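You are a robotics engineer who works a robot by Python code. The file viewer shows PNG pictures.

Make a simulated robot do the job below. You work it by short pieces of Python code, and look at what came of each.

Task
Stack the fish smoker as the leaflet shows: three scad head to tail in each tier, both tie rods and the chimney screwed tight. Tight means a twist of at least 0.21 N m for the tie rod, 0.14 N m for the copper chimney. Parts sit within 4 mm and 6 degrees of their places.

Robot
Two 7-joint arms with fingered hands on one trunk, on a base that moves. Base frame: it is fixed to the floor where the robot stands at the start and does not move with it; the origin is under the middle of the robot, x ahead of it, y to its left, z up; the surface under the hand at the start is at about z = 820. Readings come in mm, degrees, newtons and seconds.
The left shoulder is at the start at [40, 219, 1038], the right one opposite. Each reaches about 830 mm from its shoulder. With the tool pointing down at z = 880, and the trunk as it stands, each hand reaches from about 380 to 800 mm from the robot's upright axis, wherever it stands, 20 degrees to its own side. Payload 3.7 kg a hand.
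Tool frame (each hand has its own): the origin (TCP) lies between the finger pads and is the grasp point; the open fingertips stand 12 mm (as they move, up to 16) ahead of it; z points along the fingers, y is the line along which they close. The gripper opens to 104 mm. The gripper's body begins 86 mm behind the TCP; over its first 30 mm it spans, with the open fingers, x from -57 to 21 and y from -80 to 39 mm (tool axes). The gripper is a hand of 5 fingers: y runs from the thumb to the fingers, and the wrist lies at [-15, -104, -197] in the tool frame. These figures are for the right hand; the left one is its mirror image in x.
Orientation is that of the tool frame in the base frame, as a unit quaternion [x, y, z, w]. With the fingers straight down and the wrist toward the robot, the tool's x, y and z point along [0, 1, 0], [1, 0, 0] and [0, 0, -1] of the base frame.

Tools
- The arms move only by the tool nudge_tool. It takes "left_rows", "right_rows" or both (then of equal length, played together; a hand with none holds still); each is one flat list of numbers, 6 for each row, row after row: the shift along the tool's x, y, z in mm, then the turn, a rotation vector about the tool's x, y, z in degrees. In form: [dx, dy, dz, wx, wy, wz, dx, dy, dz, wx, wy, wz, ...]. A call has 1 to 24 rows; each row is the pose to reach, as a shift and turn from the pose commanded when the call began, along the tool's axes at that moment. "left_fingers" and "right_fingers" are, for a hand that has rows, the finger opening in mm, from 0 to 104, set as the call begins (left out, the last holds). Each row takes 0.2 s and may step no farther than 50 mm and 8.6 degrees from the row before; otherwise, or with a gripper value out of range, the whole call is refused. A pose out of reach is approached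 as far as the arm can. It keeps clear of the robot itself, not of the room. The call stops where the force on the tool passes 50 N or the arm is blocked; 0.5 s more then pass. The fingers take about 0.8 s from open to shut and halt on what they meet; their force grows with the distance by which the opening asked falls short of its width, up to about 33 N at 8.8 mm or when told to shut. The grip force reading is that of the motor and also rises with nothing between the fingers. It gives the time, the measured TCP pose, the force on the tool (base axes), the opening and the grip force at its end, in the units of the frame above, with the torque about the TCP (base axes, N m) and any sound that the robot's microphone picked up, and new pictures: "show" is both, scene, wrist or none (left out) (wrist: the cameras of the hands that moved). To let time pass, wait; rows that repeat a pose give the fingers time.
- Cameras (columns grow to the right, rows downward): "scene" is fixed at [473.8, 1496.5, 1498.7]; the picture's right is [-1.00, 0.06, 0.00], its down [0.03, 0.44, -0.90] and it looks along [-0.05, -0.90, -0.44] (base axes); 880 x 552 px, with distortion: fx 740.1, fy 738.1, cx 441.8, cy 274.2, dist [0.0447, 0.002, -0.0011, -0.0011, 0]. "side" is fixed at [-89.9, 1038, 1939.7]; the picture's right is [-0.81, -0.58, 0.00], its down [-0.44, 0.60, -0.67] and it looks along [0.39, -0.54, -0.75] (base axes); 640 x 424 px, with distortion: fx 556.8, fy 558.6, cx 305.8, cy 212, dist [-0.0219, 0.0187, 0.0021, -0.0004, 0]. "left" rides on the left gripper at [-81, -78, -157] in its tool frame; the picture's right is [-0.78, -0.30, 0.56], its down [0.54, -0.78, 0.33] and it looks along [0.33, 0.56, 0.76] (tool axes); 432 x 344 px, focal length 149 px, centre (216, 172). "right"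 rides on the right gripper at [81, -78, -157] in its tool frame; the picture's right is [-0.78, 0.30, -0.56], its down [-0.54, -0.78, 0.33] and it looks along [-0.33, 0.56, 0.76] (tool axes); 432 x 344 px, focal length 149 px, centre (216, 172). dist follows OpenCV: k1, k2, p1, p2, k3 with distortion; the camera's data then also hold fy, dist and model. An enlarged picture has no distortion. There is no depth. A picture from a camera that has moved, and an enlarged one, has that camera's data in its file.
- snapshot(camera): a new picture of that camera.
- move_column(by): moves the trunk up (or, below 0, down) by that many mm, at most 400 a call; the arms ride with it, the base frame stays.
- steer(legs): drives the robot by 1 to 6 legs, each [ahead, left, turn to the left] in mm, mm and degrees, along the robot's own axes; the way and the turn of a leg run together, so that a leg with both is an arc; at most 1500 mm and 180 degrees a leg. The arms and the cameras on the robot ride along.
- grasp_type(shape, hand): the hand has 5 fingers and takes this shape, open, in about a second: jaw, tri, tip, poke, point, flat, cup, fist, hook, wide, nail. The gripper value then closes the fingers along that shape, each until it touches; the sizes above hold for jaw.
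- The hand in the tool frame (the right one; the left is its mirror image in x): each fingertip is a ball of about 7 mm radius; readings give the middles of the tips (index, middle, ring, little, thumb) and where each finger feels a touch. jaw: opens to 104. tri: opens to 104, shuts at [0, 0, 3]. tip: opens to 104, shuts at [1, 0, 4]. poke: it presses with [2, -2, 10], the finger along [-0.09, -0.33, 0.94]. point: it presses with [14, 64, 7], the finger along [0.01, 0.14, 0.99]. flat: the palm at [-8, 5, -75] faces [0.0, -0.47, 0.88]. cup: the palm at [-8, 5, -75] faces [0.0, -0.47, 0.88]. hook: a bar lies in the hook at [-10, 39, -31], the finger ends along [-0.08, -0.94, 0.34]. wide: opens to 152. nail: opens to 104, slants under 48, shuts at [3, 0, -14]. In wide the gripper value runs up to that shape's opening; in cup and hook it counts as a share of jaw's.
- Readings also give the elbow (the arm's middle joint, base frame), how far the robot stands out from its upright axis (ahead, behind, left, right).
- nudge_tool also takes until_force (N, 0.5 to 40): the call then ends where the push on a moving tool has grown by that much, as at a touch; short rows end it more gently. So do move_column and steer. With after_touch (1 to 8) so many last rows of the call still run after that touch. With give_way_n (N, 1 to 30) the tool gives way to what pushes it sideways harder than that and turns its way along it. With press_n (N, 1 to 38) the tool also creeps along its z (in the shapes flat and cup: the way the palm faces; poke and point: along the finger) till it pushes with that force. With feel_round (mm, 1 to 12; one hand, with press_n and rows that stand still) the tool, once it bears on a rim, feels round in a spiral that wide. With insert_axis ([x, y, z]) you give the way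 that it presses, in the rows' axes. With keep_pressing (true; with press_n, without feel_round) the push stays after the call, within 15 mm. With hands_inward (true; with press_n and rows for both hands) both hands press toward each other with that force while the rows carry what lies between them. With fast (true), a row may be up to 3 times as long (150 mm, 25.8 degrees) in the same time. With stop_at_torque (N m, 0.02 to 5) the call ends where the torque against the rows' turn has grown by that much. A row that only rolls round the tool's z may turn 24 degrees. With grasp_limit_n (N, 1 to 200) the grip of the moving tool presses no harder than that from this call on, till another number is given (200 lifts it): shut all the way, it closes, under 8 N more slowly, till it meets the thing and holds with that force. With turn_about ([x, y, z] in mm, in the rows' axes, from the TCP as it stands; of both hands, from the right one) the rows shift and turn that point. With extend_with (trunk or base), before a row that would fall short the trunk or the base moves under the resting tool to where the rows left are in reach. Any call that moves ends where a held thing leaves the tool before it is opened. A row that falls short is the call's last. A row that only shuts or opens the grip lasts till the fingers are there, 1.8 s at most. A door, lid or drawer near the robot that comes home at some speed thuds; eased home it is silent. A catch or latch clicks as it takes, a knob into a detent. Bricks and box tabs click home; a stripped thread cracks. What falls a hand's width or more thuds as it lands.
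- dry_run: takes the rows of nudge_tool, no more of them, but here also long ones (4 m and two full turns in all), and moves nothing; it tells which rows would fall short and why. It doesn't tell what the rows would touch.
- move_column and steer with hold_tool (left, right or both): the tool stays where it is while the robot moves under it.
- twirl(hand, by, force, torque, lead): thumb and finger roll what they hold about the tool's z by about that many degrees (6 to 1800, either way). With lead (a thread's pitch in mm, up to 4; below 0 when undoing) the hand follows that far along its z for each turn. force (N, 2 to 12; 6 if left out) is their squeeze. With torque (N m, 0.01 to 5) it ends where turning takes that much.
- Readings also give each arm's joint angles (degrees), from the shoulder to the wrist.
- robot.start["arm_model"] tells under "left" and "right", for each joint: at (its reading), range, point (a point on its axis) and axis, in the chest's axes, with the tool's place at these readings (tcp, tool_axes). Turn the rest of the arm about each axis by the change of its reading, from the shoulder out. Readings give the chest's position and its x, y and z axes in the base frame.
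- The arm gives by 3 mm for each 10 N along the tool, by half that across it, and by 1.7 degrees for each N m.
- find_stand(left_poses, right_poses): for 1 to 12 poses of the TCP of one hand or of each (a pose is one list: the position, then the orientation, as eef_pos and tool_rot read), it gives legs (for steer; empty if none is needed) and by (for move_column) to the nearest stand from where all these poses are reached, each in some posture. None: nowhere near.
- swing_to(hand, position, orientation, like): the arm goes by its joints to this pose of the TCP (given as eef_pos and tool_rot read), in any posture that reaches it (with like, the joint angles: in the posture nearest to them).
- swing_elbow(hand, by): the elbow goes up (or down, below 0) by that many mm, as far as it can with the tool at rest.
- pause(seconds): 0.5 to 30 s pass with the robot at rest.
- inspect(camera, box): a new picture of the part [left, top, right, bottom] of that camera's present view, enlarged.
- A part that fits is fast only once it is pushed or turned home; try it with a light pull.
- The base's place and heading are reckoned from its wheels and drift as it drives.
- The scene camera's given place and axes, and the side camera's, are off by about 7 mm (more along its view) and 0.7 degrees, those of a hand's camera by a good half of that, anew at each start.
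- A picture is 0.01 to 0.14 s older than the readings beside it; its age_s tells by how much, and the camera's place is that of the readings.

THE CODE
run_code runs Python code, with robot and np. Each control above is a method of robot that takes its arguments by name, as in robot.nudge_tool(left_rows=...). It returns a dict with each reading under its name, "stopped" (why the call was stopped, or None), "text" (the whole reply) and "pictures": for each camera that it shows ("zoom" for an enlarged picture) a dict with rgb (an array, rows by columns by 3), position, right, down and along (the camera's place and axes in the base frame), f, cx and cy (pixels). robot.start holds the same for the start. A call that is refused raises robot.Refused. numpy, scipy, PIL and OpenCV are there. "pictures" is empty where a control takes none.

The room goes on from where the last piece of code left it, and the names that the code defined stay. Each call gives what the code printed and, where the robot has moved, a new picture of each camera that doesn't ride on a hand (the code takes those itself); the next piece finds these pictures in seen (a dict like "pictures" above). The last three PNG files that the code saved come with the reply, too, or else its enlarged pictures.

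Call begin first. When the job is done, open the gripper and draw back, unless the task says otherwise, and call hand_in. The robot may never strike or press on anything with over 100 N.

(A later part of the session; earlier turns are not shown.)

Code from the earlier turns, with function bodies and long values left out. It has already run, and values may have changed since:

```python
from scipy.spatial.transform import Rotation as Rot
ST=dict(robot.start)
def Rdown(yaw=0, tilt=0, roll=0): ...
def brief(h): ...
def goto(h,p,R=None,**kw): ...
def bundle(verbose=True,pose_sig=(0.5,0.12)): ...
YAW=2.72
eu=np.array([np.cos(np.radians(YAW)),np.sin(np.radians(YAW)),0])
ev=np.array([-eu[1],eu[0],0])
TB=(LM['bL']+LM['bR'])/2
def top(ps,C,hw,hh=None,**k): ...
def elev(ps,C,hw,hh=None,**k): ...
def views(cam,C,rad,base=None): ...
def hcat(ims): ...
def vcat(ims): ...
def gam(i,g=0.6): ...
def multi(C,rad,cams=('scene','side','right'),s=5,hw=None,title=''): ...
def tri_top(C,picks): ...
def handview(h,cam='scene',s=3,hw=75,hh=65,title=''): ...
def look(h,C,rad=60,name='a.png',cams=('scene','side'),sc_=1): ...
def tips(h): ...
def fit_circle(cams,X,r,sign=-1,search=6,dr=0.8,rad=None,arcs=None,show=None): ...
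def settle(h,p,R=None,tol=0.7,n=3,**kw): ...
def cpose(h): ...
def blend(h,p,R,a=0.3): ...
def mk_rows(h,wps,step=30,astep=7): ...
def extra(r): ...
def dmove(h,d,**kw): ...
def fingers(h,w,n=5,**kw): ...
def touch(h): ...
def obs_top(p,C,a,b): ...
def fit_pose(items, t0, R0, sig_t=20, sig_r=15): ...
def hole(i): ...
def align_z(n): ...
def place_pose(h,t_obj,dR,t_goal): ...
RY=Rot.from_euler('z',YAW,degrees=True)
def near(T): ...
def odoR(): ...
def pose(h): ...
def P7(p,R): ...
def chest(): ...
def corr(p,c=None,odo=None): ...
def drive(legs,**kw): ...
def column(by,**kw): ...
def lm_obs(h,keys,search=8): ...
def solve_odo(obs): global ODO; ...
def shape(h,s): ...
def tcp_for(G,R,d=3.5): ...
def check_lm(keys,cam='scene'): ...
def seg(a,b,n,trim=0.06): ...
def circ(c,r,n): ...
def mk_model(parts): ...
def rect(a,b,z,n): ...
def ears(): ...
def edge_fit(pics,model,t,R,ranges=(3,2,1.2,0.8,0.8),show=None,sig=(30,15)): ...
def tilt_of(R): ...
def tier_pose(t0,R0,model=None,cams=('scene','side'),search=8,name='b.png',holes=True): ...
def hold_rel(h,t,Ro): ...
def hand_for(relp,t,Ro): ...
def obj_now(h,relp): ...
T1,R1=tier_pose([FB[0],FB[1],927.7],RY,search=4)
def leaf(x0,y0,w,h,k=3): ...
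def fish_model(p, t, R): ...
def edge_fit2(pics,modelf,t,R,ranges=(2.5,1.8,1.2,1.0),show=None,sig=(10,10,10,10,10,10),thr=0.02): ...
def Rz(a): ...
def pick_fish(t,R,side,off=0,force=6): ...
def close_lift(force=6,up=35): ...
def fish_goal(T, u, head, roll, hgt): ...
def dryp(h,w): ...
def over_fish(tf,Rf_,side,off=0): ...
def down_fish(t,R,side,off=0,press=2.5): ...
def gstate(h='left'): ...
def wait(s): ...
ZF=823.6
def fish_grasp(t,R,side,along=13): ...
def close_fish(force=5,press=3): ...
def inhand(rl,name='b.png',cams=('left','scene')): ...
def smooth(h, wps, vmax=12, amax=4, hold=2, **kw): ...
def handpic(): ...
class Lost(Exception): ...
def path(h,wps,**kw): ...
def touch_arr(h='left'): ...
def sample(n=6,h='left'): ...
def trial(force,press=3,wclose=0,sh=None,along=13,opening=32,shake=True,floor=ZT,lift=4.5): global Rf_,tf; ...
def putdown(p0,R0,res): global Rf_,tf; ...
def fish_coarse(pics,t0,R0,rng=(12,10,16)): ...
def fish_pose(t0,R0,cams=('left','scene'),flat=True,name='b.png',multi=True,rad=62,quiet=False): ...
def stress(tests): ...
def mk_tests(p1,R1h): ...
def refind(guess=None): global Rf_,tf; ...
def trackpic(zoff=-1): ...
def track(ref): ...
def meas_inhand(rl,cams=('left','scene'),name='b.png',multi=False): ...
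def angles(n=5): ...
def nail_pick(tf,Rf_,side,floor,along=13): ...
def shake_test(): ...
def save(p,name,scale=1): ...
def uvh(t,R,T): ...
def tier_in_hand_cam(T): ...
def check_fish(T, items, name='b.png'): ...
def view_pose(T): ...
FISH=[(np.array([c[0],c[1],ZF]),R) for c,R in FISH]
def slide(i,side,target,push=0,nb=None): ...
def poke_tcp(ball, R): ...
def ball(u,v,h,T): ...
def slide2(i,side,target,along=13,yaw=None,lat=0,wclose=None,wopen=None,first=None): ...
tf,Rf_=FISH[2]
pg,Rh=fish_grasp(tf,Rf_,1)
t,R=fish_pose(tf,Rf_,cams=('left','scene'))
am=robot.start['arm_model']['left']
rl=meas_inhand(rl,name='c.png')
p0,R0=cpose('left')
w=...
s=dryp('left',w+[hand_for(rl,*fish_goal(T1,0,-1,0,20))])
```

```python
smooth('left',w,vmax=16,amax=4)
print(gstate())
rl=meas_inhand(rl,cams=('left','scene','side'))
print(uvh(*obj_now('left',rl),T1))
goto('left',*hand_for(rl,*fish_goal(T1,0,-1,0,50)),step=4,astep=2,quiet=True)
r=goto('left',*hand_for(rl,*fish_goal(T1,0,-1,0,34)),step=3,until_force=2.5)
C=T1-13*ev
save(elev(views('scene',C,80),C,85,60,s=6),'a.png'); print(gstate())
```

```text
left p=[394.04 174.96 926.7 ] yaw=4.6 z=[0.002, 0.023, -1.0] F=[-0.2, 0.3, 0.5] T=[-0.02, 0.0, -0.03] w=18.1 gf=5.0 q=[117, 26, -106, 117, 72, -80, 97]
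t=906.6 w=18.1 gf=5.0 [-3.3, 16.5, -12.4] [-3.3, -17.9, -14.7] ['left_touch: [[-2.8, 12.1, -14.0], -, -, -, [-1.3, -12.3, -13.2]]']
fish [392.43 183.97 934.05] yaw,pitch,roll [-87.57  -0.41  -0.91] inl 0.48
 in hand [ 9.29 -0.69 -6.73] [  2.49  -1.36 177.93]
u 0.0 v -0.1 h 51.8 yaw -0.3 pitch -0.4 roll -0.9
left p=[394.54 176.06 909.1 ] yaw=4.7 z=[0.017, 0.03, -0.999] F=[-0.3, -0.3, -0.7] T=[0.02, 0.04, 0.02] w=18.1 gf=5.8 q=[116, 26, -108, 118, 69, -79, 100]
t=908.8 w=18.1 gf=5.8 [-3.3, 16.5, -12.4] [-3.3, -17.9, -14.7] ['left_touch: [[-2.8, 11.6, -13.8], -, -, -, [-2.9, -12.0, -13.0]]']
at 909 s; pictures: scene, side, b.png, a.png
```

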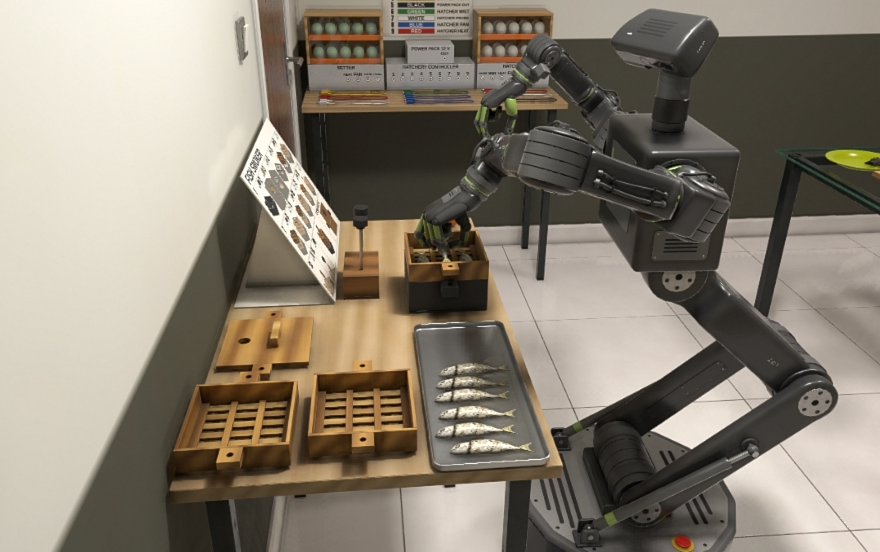

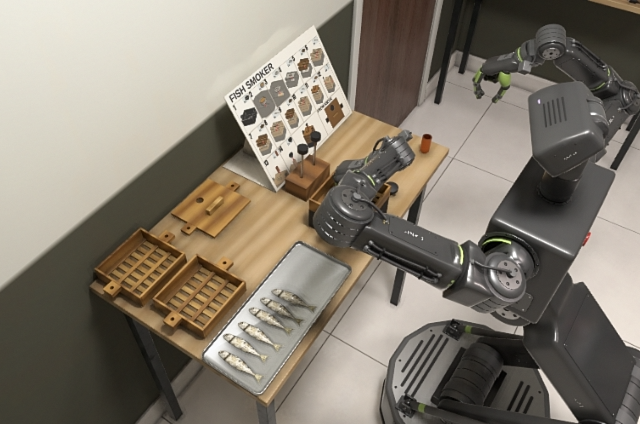

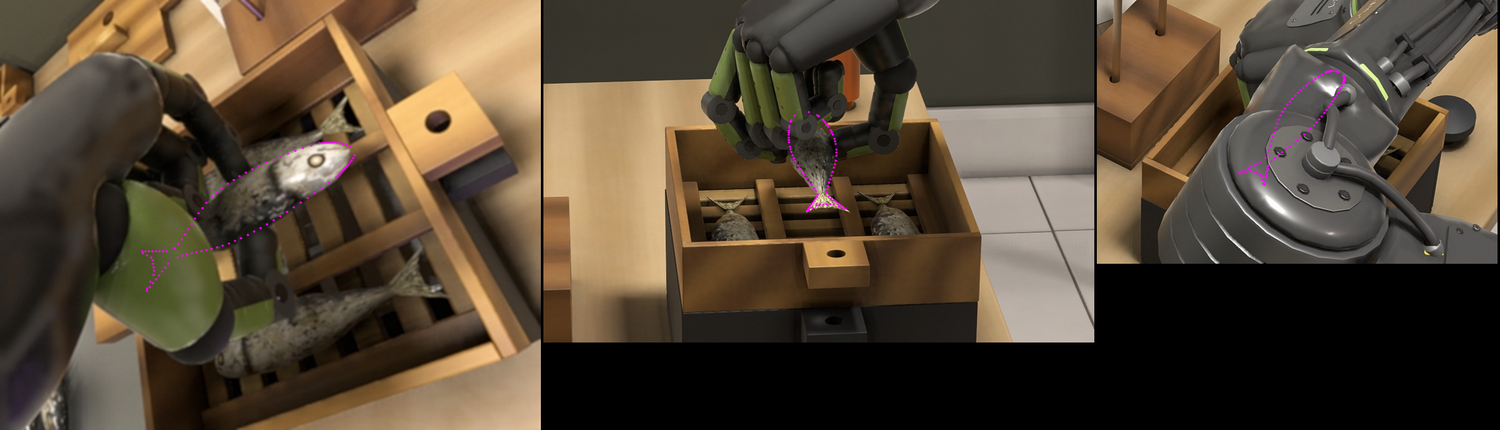

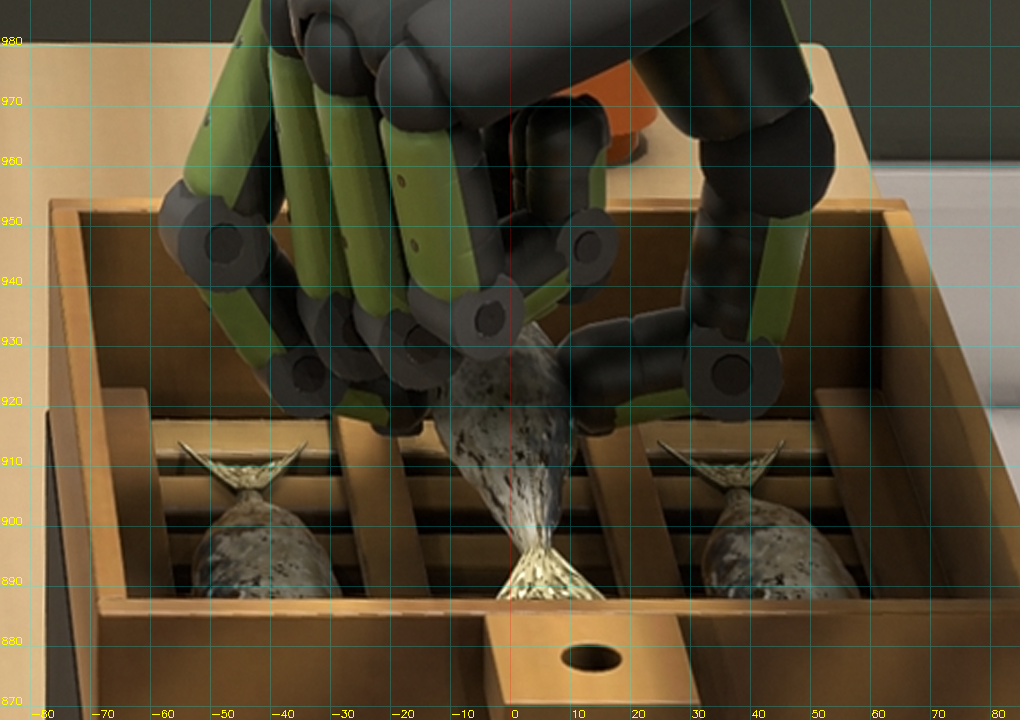

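```python
r=goto('left',*hand_for(rl,*fish_goal(T1,0,-1,0,23.5)),step=1.5,until_force=2.0)
if r['stopped']: dmove('left',[0,0,3],quiet=True)
print(uvh(*obj_now('left',rl),T1),gstate())
ims=[elev(views('scene',C,80),C,85,60,s=4)]
fingers('left',30,n=6); print(brief('left'))
ims.append(elev(views('scene',C,80),C,85,60,s=4))
save(hcat(ims),'a.png')
dmove('left',[0,0,55],step=10,until_force=4)
smooth('left',[view_pose(T1)],vmax=20,amax=6,quiet=True)
o=check_fish(T1,[(-42,1),(0,-1),(42,1)])
```

```text
left p=[394.24 174.76 899.6 ] yaw=4.7 z=[0.017, 0.03, -0.999] F=[0.0, -0.1, -0.5] T=[0.02, -0.01, 0.05] w=18.0 gf=5.0 q=[114, 25, -109, 118, 68, -79, 101]
u 0.0 v -0.1 h 23.8 yaw -0.0 pitch 0.0 roll 0.1 t=910.6 w=18.0 gf=5.0 [-2.6, 16.4, -14.1] [-1.6, -18.4, -14.6] ['left_touch: [[-2.8, 10.4, -13.0], -, -, -, [-1.9, -11.7, -12.3]]']
left p=[394.34 174.86 899.7 ] yaw=4.7 z=[0.017, 0.03, -0.999] F=[0.9, -0.2, 0.1] T=[0.0, 0.02, -0.01] w=29.8 gf=0.0 q=[114, 25, -109, 118, 68, -79, 101]
left p=[394.44 175.56 954.5 ] yaw=4.7 z=[0.017, 0.03, -0.999] F=[-0.6, -1.0, -0.6] T=[-0.04, 0.0, 0.0] w=29.8 gf=0.1 q=[120, 26, -105, 116, 76, -81, 95]
cam fix [-1.52 -0.84  0.22] inl 0.59
target u -42 : u -41.9 v -0.4 h 8.6 yaw 1.3 pitch 0.0 roll -0.0 inl 0.87
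target u 0 : u 4.1 v 2.5 h 8.6 yaw 0.5 pitch 0.0 roll 0.0 inl 0.74
target u 42 : u 43.0 v 1.1 h 8.6 yaw -1.7 pitch 0.0 roll -0.0 inl 0.78
at 918 s; pictures: scene, side, a.png, b.png
```

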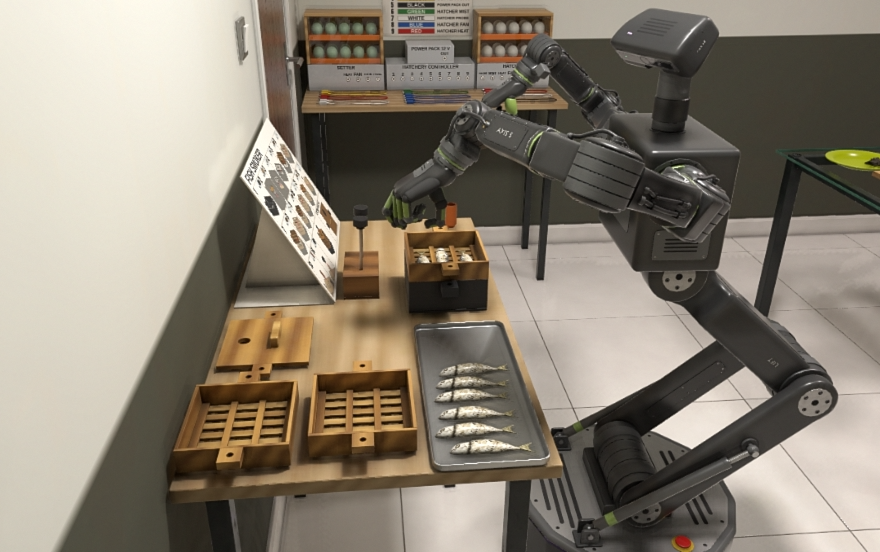

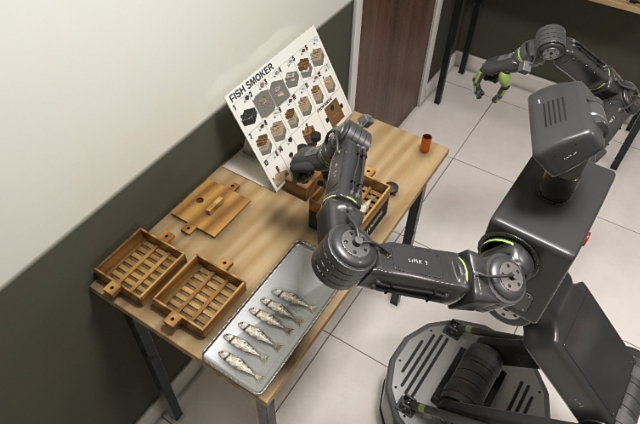

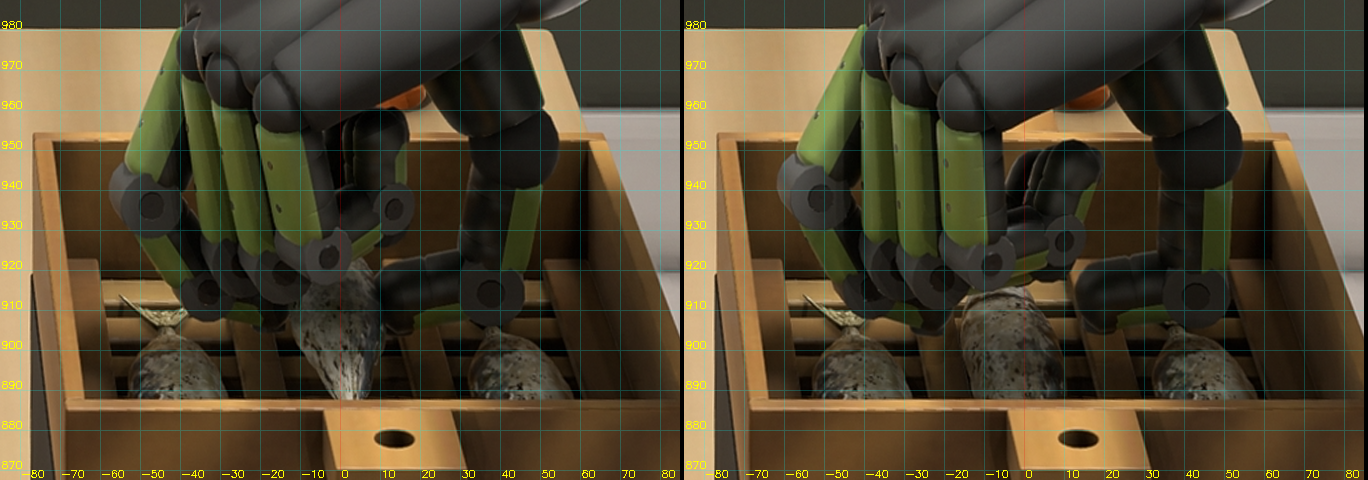

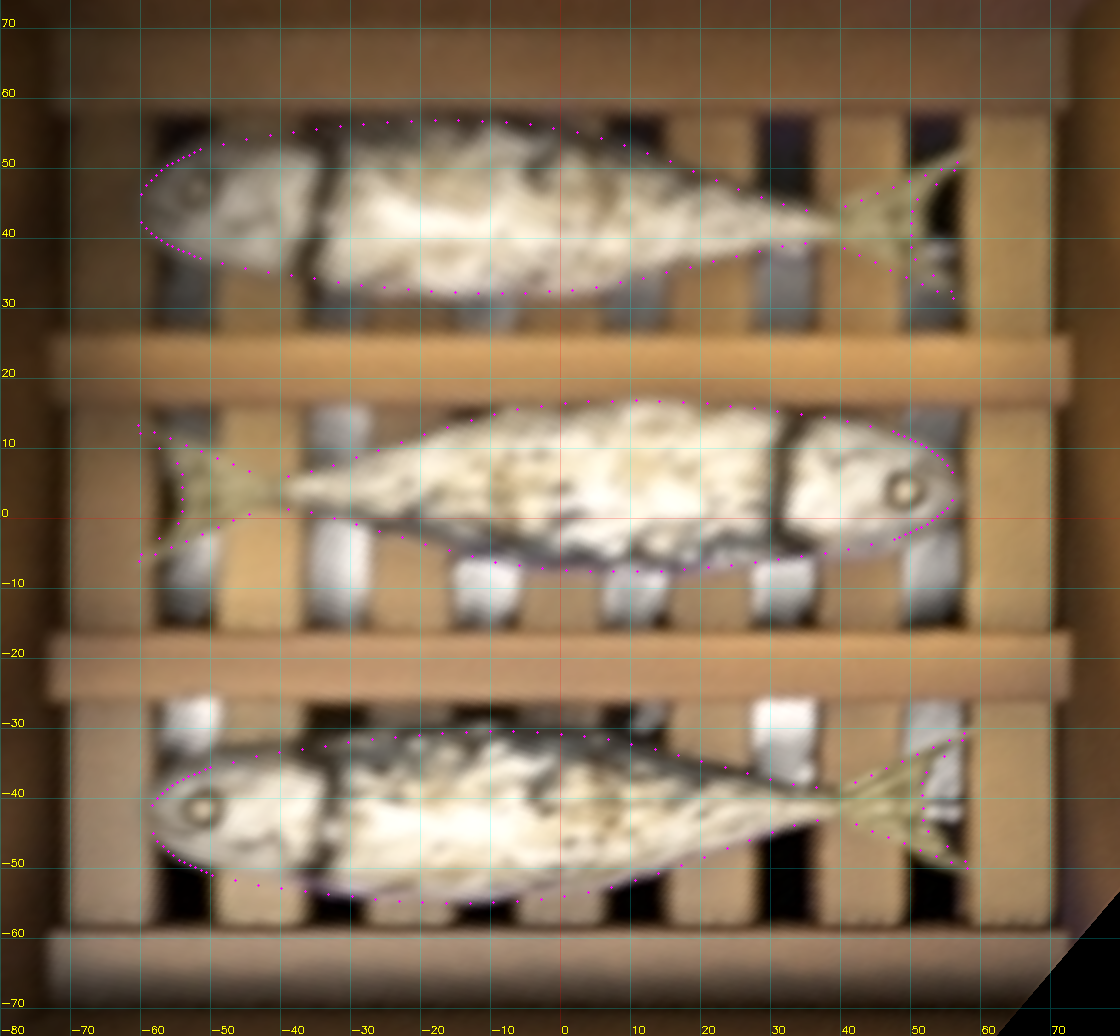

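```python
def adjust_mid(T,tR,goal=(0,0)):
    t,R=tR; zs=T[2]-36.8
    pg,Rh=fish_grasp(t,R,1); pg[2]=zs+6+12.4
    smooth('left',[(pg+[0,0,62],Rh)],vmax=20,amax=6,quiet=True)
    shape('left','tip'); fingers('left',28)
    goto('left',pg+[0,0,16],Rh,step=8,quiet=True,until_force=2.5)
    goto('left',pg+[0,0,1.2],Rh,step=1.5,until_force=2.2,quiet=True); print('down',pose('left')[0]-pg,gstate())
    if pose('left')[0][2]>pg[2]+4: raise Lost('finger rests on something')
    fingers('left',14,n=7,grasp_limit_n=2.5); print(gstate())
    C=T-13*ev; ims=[elev(views('scene',C,80),C,85,60,s=4)]
    p0,R0=cpose('left'); d=T+goal[0]*eu+goal[1]*ev-t; d[2]=0
    goto('left',p0+d,R0,step=0.8,hold=2,quiet=True)
    ims.append(elev(views('scene',C,80),C,85,60,s=4)); save(hcat(ims),'a.png')
    fingers('left',28,n=6)
    dmove('left',[0,0,50],step=8,quiet=True)
    smooth('left',[view_pose(T)],vmax=20,amax=6,quiet=True)
adjust_mid(T1,o[1][:2])
o=check_fish(T1,[(-42,1),(0,-1),(42,1)])
```

```text
down [-0.59 -0.55  2.  ] t=928.7 w=25.9 gf=0.1 [0.1, 20.9, 3.7] [-0.6, -21.5, 3.1] []
t=930.5 w=14.3 gf=0.0 [-0.3, 14.0, 3.0] [0.1, -15.0, 3.2] ['left_touch: [-, -, -, -, [1.0, -11.7, 8.8]]']
cam fix [-1.01 -0.71  0.08] inl 0.59
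target u -42 : u -42.0 v -0.3 h 8.6 yaw 1.3 pitch 0.0 roll -0.0 inl 0.85
target u 0 : u 1.6 v 1.3 h 8.6 yaw 0.2 pitch 0.0 roll 0.0 inl 0.72
target u 42 : u 43.0 v 1.2 h 8.6 yaw -0.8 pitch 0.0 roll -0.0 inl 0.81
at 939 s; pictures: scene, side, a.png, b.png
```

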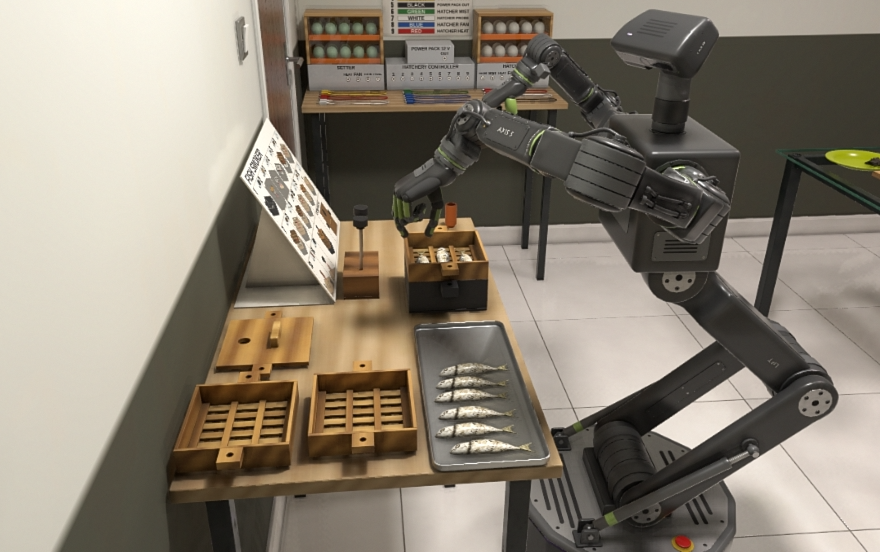

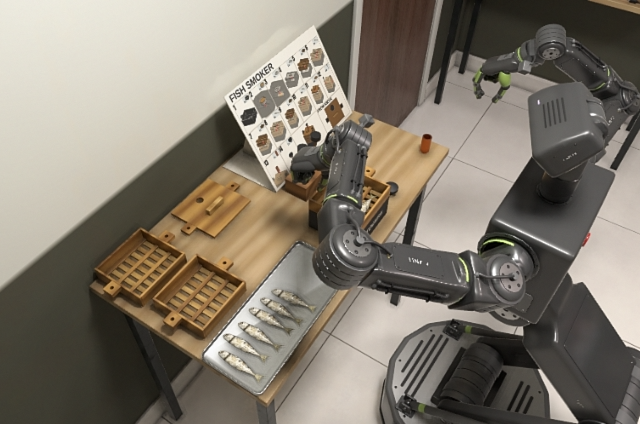

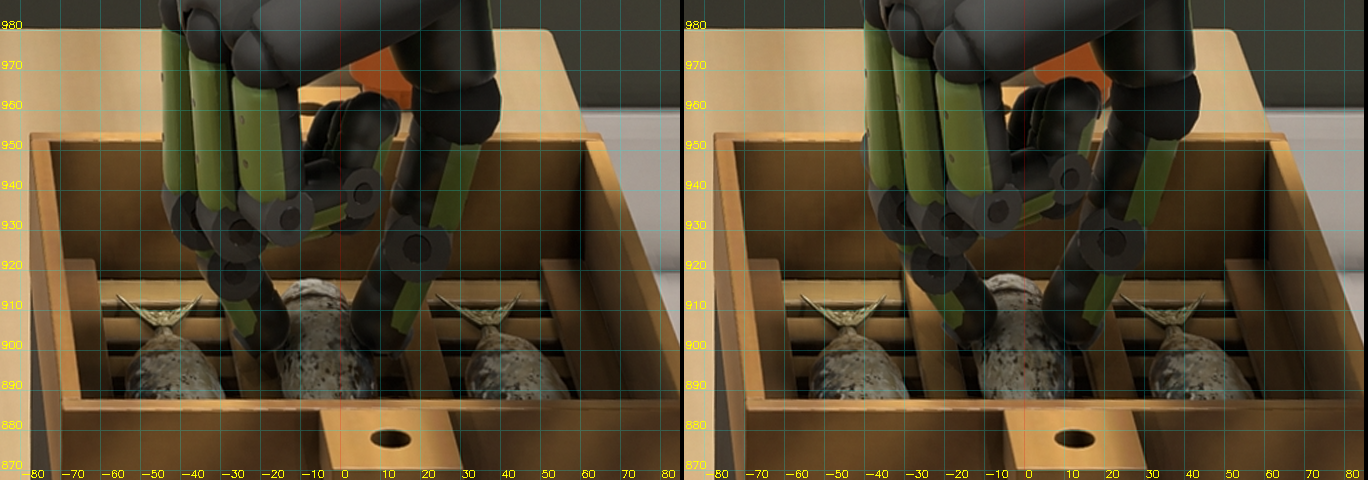

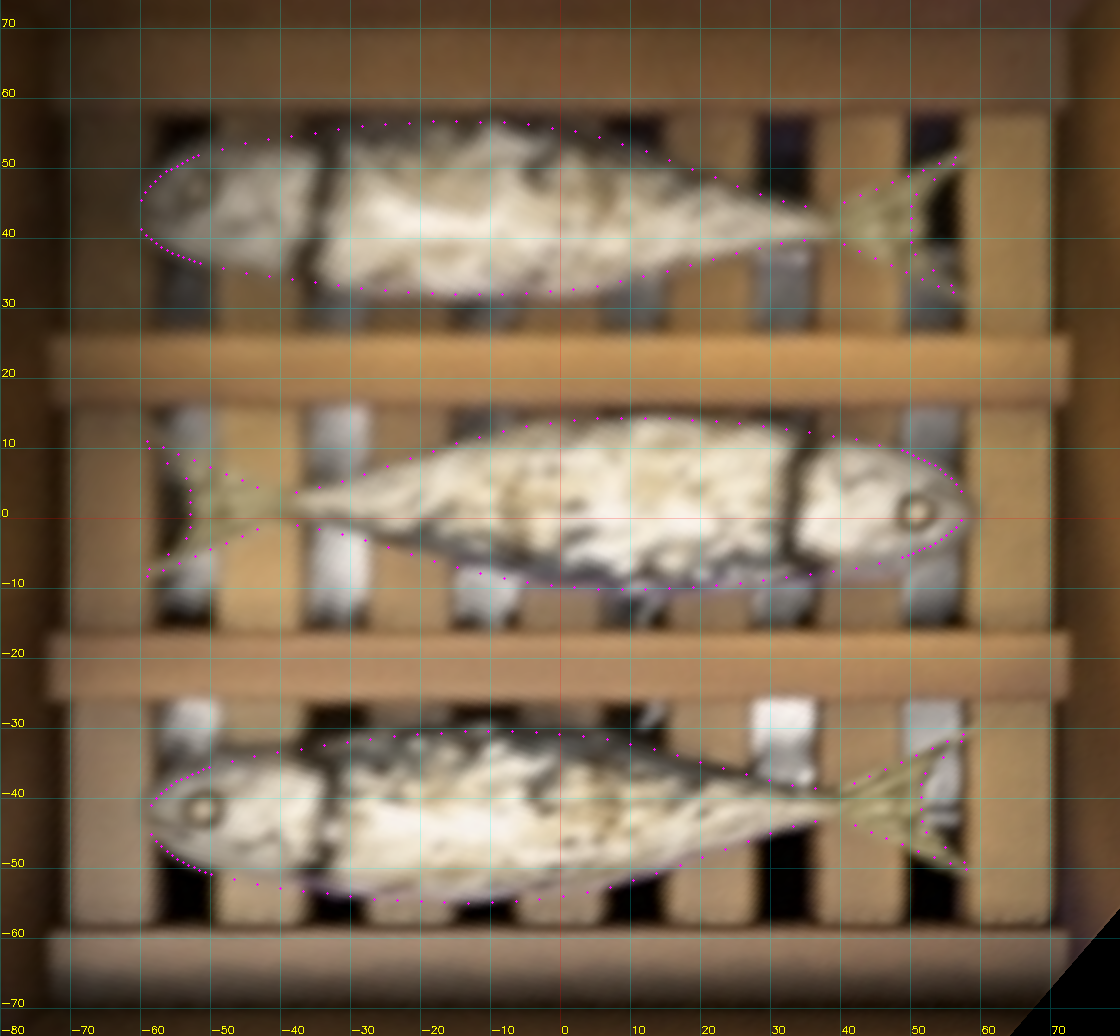

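```python
Rg=Rdown(YAW,-10); G=near(TB); G[2]=849
w=[(np.array([450,420,975.]),Rdown(YAW,-5)),(tcp_for(G,Rg)+[0,0,70],Rg)]
s=dryp('left',w+[(tcp_for(G,Rg),Rg)]); print(s); assert 'every row' in s
tb,Rb=tier_pose(TB,RY,name='c.png')
smooth('left',w,vmax=28,amax=7)
shape('left','tri'); fingers('left',22)
t1,R1=tier_pose(T1,RY); print(T1,TB)
```

```text
every row is in reach
tier [535.86 594.34 862.48] rot [-0.07 -0.18 -0.  ] inl 0.93
left p=[462.01 590.11 920.5 ] yaw=2.7 z=[0.173, -0.0, -0.985] F=[-0.4, 0.4, -0.7] T=[-0.01, 0.05, 0.02] w=27.2 gf=0.1 q=[113, 83, -109, 97, 78, -49, 22]
tier [392.33 183.94 927.71] rot [-0.05 -0.13 -0.01] inl 0.87
[392.55 184.17 927.6 ] [535.82 594.43 862.52]
at 947 s; pictures: scene, side, c.png, b.png
```

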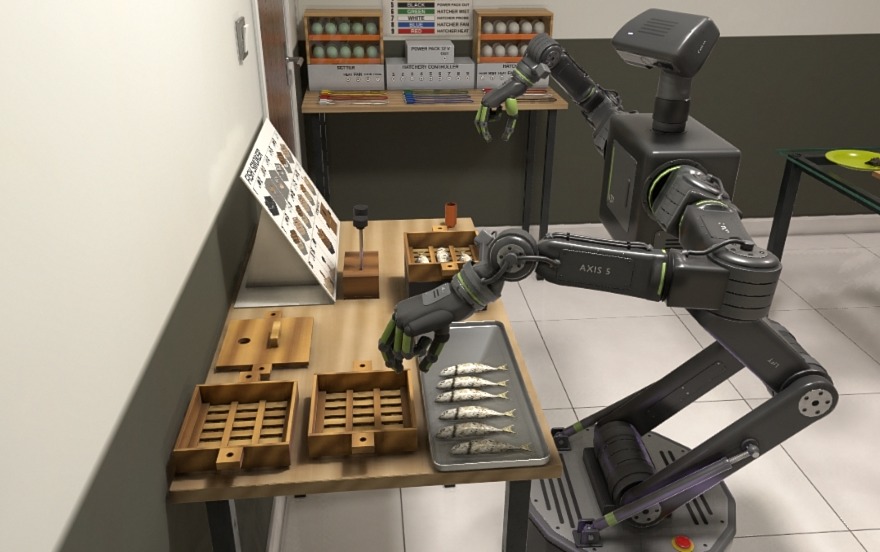

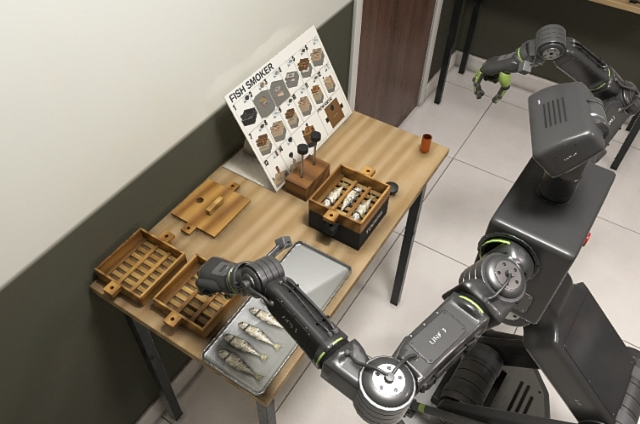

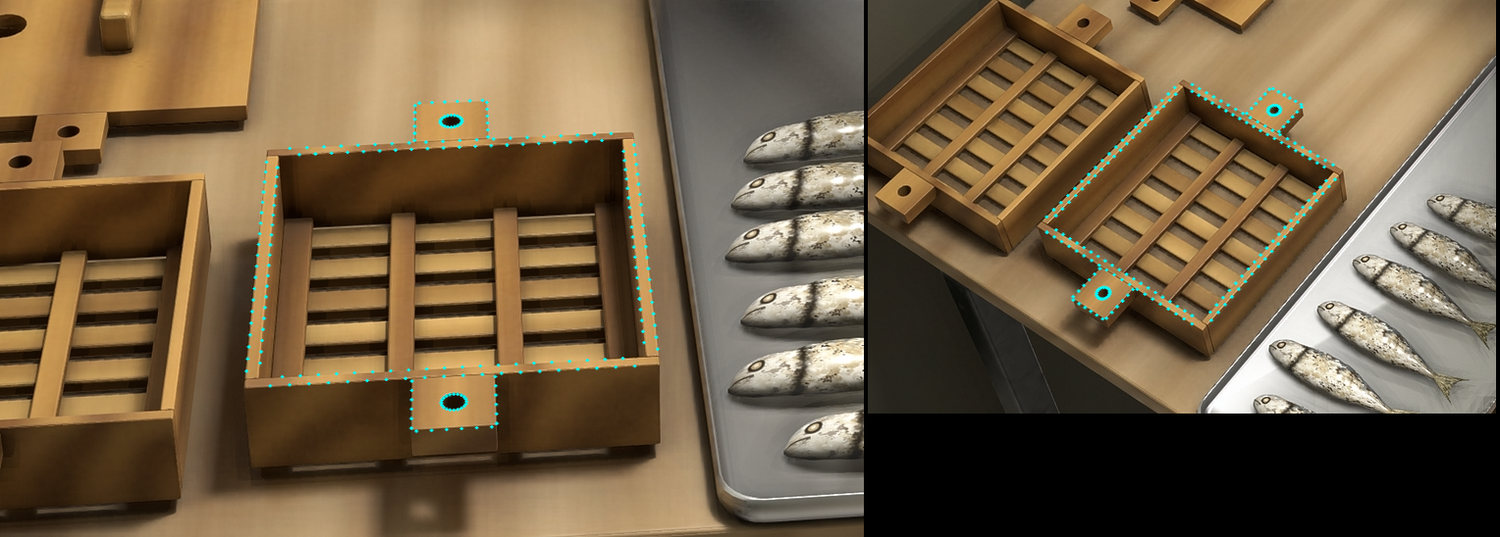

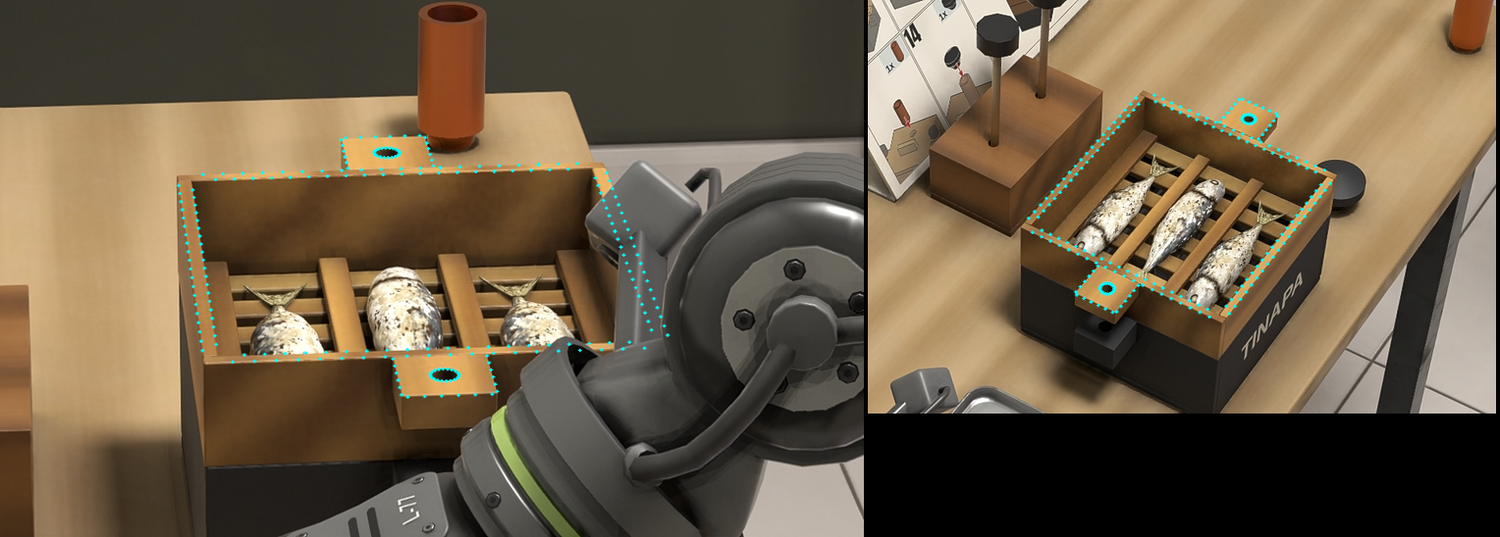

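```python
pg=tcp_for(G,Rg)
goto('left',pg+[0,0,30],Rg,step=10,quiet=True)
r=goto('left',pg,Rg,step=3,until_force=3); assert not r['stopped']
fingers('left',0,n=8,grasp_limit_n=30); print(brief('left'),gstate())
dmove('left',[-3,0,32],step=4,hold=2); print(gstate())
t,Ro=tier_pose(TB+[-2,0,24],RY*Rot.from_rotvec([0,6,0],degrees=True))
rl=hold_rel('left',t,Ro); print(rl[0])
```

```text
left p=[463.91 590.11 851.8 ] yaw=2.7 z=[0.176, 0.011, -0.984] F=[0.1, 1.3, -0.7] T=[0.0, 0.02, 0.0] w=22.0 gf=0.0 q=[105, 83, -112, 98, 70, -38, 28]
left p=[463.91 590.31 851.6 ] yaw=2.7 z=[0.176, 0.008, -0.984] F=[0.1, 0.7, 0.1] T=[0.04, 0.0, 0.04] w=0.3 gf=30.5 q=[105, 83, -112, 98, 70, -38, 28] t=952.9 w=0.3 gf=30.5 [-10.0, 6.2, 4.1] [-0.8, -8.1, 1.9] ['left_touch: [[-9.9, 2.1, 2.8], [8.2, 2.1, 3.2], -, -, [-0.7, -3.3, 2.9]]']
left p=[461.62 592.01 883.6 ] yaw=2.6 z=[0.172, 0.01, -0.985] F=[-0.3, 0.0, -1.4] T=[0.0, 0.12, 0.01] w=0.3 gf=29.9 q=[107, 84, -109, 98, 74, -44, 25]
t=955.2 w=0.3 gf=29.9 [-9.0, 6.3, 4.5] [-0.3, -6.9, 1.4] ['left_touch: [[-9.0, 3.4, 2.1], [8.7, 3.1, 2.8], -, -, [0.3, -2.2, 3.7]]']
tier [535.06 593.6  880.41] rot [-1.23 11.12 -1.27] inl 0.83
[-1.03 72.61 16.51]
at 955 s; pictures: scene, side, b.png
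```

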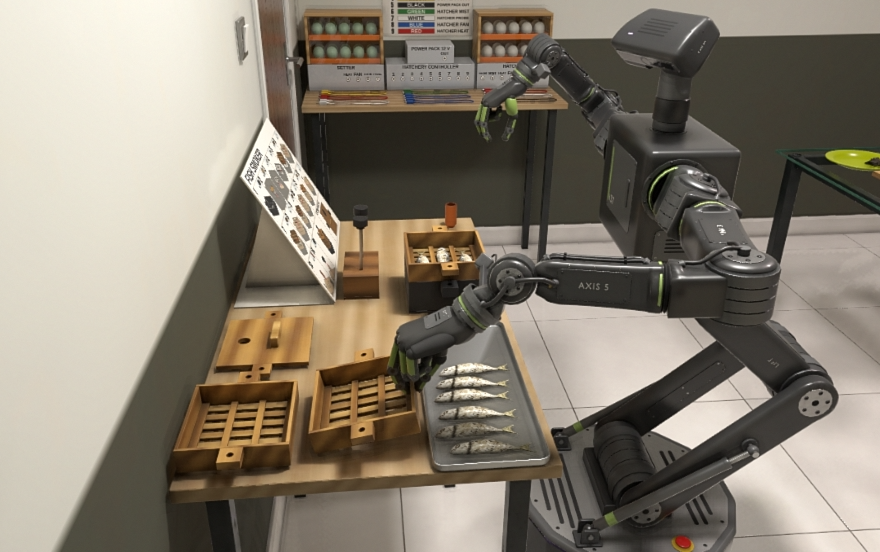

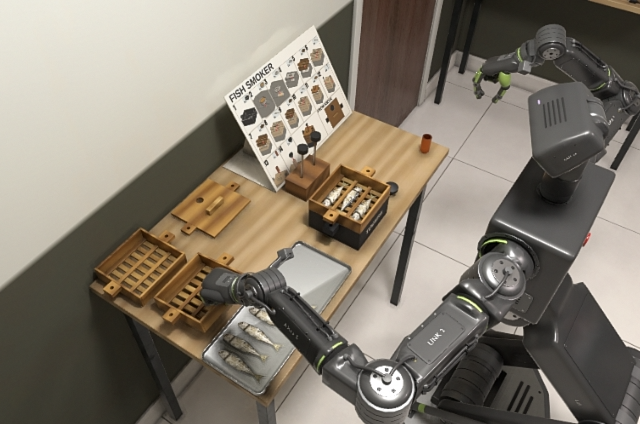

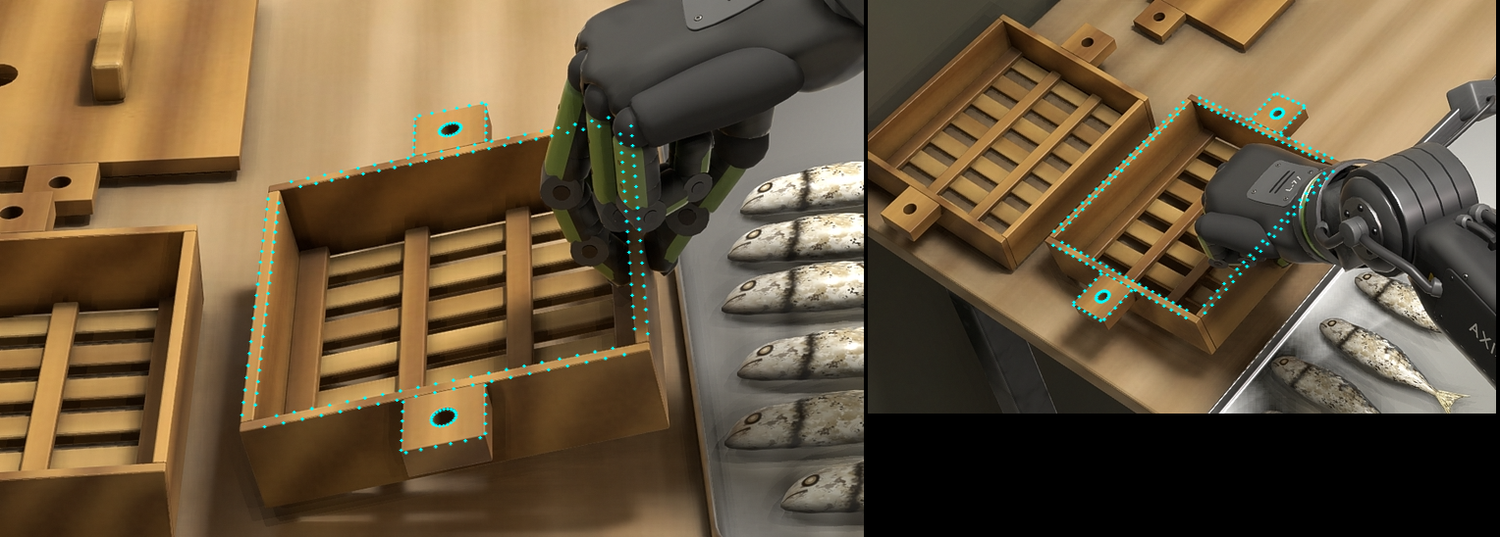

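```python
wait(3); print(ST['left_mean force'],ST['left_wrist_torque'],gstate())
t,Ro=tier_pose(t,Ro)
print('lowest',min((t+Ro.apply([a,b,-41.4]))[2] for a in(-70,70) for b in(-72,72)))
dmove('left',[0,0,10],step=3,hold=2); wait(2); print(ST['left_mean force'])
t,Ro=tier_pose(t+[0,0,10],Ro)
save(handview('left',s=4),'a.png')
```

```text
[-0.11, -0.02, -1.45] [-0.01, 0.1, -0.02] t=958.2 w=0.3 gf=30.2 [-9.0, 6.3, 4.5] [-0.3, -6.9, 1.4] ['left_touch: [[-8.8, 2.6, 2.0], [8.8, 2.8, 3.4], -, -, [0.5, -2.6, 4.4]]']
tier [534.98 594.18 880.02] rot [-1.24 11.23 -1.09] inl 0.83
lowest 824.1203562635332
left p=[461.31 589.91 893.5 ] yaw=2.8 z=[0.172, 0.01, -0.985] F=[0.0, 0.6, -1.2] T=[-0.05, 0.12, 0.0] w=0.3 gf=29.9 q=[108, 83, -108, 98, 74, -46, 24]
[0.02, -0.03, -1.54]
tier [535.55 595.73 888.96] rot [-0.74 11.8   0.31] inl 0.82
at 962 s; pictures: scene, side, b.png, a.png
```

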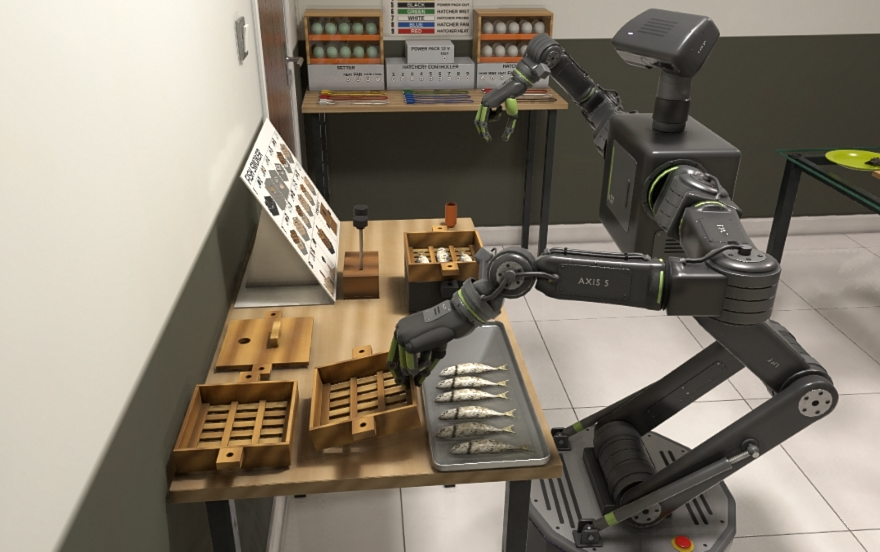

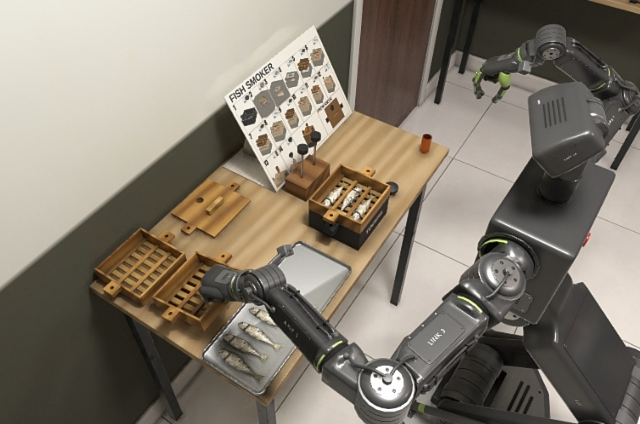

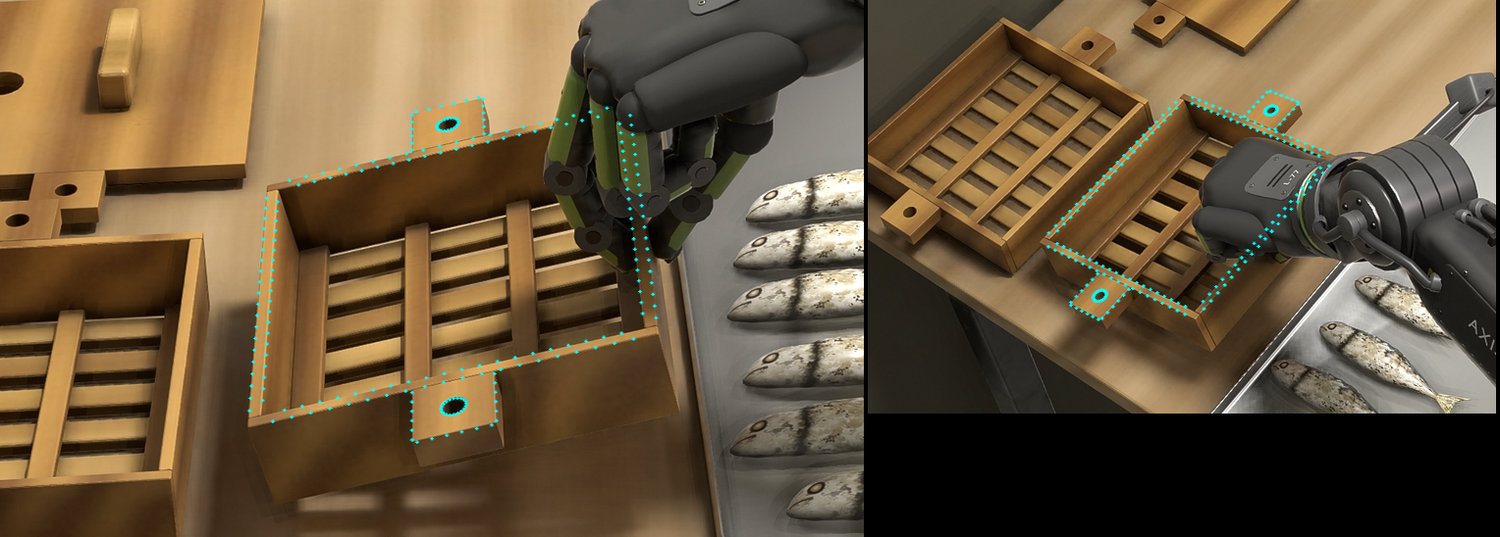

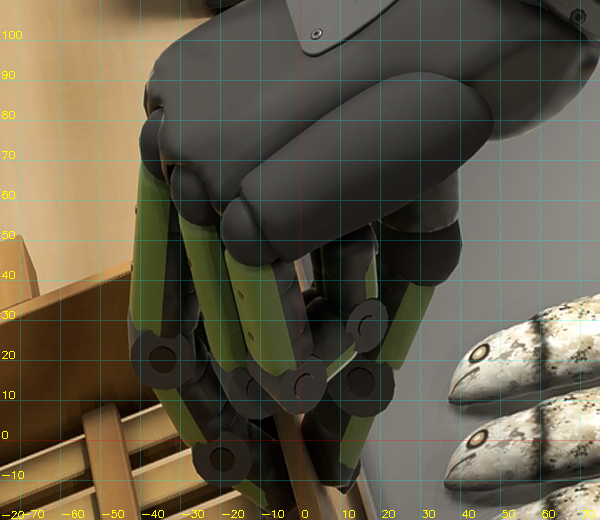

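```python
rl=hold_rel('left',t,Ro)
pl,Rl=hand_for(rl,np.array([530,595,886.]),RY); print(pl,Rl.as_matrix()[:,2])
smooth('left',[(pl,Rl)],vmax=6,amax=2)
path('left',[(pl+[-6,8,6],Rl),(pl+[0,-8,-2],Rl),(pl+[-6,6,6],Rl),(pl,Rl)],step=18,hold=2,quiet=True)
t,Ro=tier_pose(*obj_now('left',rl)); rl=hold_rel('left',t,Ro); print(gstate())
T2=T1+[0,0,37.0]
w=[hand_for(rl,np.array([500,560,975.]),RY),hand_for(rl,np.array([480,400,1000.]),RY),hand_for(rl,T2+[10,60,35],RY),hand_for(rl,T2+[0,0,12],RY),hand_for(rl,T2,RY)]
print(dryp('left',w))
```

```text
[455.89 590.49 875.51] [ 0.37  0.03 -0.93]
left p=[455.12 590.82 875.6 ] yaw=2.7 z=[0.366, 0.028, -0.93] F=[0.3, 1.2, -2.2] T=[0.02, 0.12, -0.02] w=0.3 gf=29.8 q=[103, 90, -110, 106, 54, -30, 40]
tier [529.95 594.1  886.01] rot [ 0.63  0.1  -0.44] inl 0.83
t=965.6 w=0.3 gf=29.8 [-7.9, 6.0, 3.7] [0.9, -8.0, 2.2] ['left_touch: [[-8.0, 3.3, 2.2], [8.5, 2.7, 2.4], -, -, [1.0, -2.9, 4.0]]']
left hand would fall short: row 3, 4, 5 (row 3: joint 4 at its end (1 is at the shoulder); short by 77.0 mm and 0.0 degrees; another posture of the arm reaches the last pose; with extend_with the robot looks for a place from which the rows are in reach)
at 966 s; pictures: scene, side, b.png
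```

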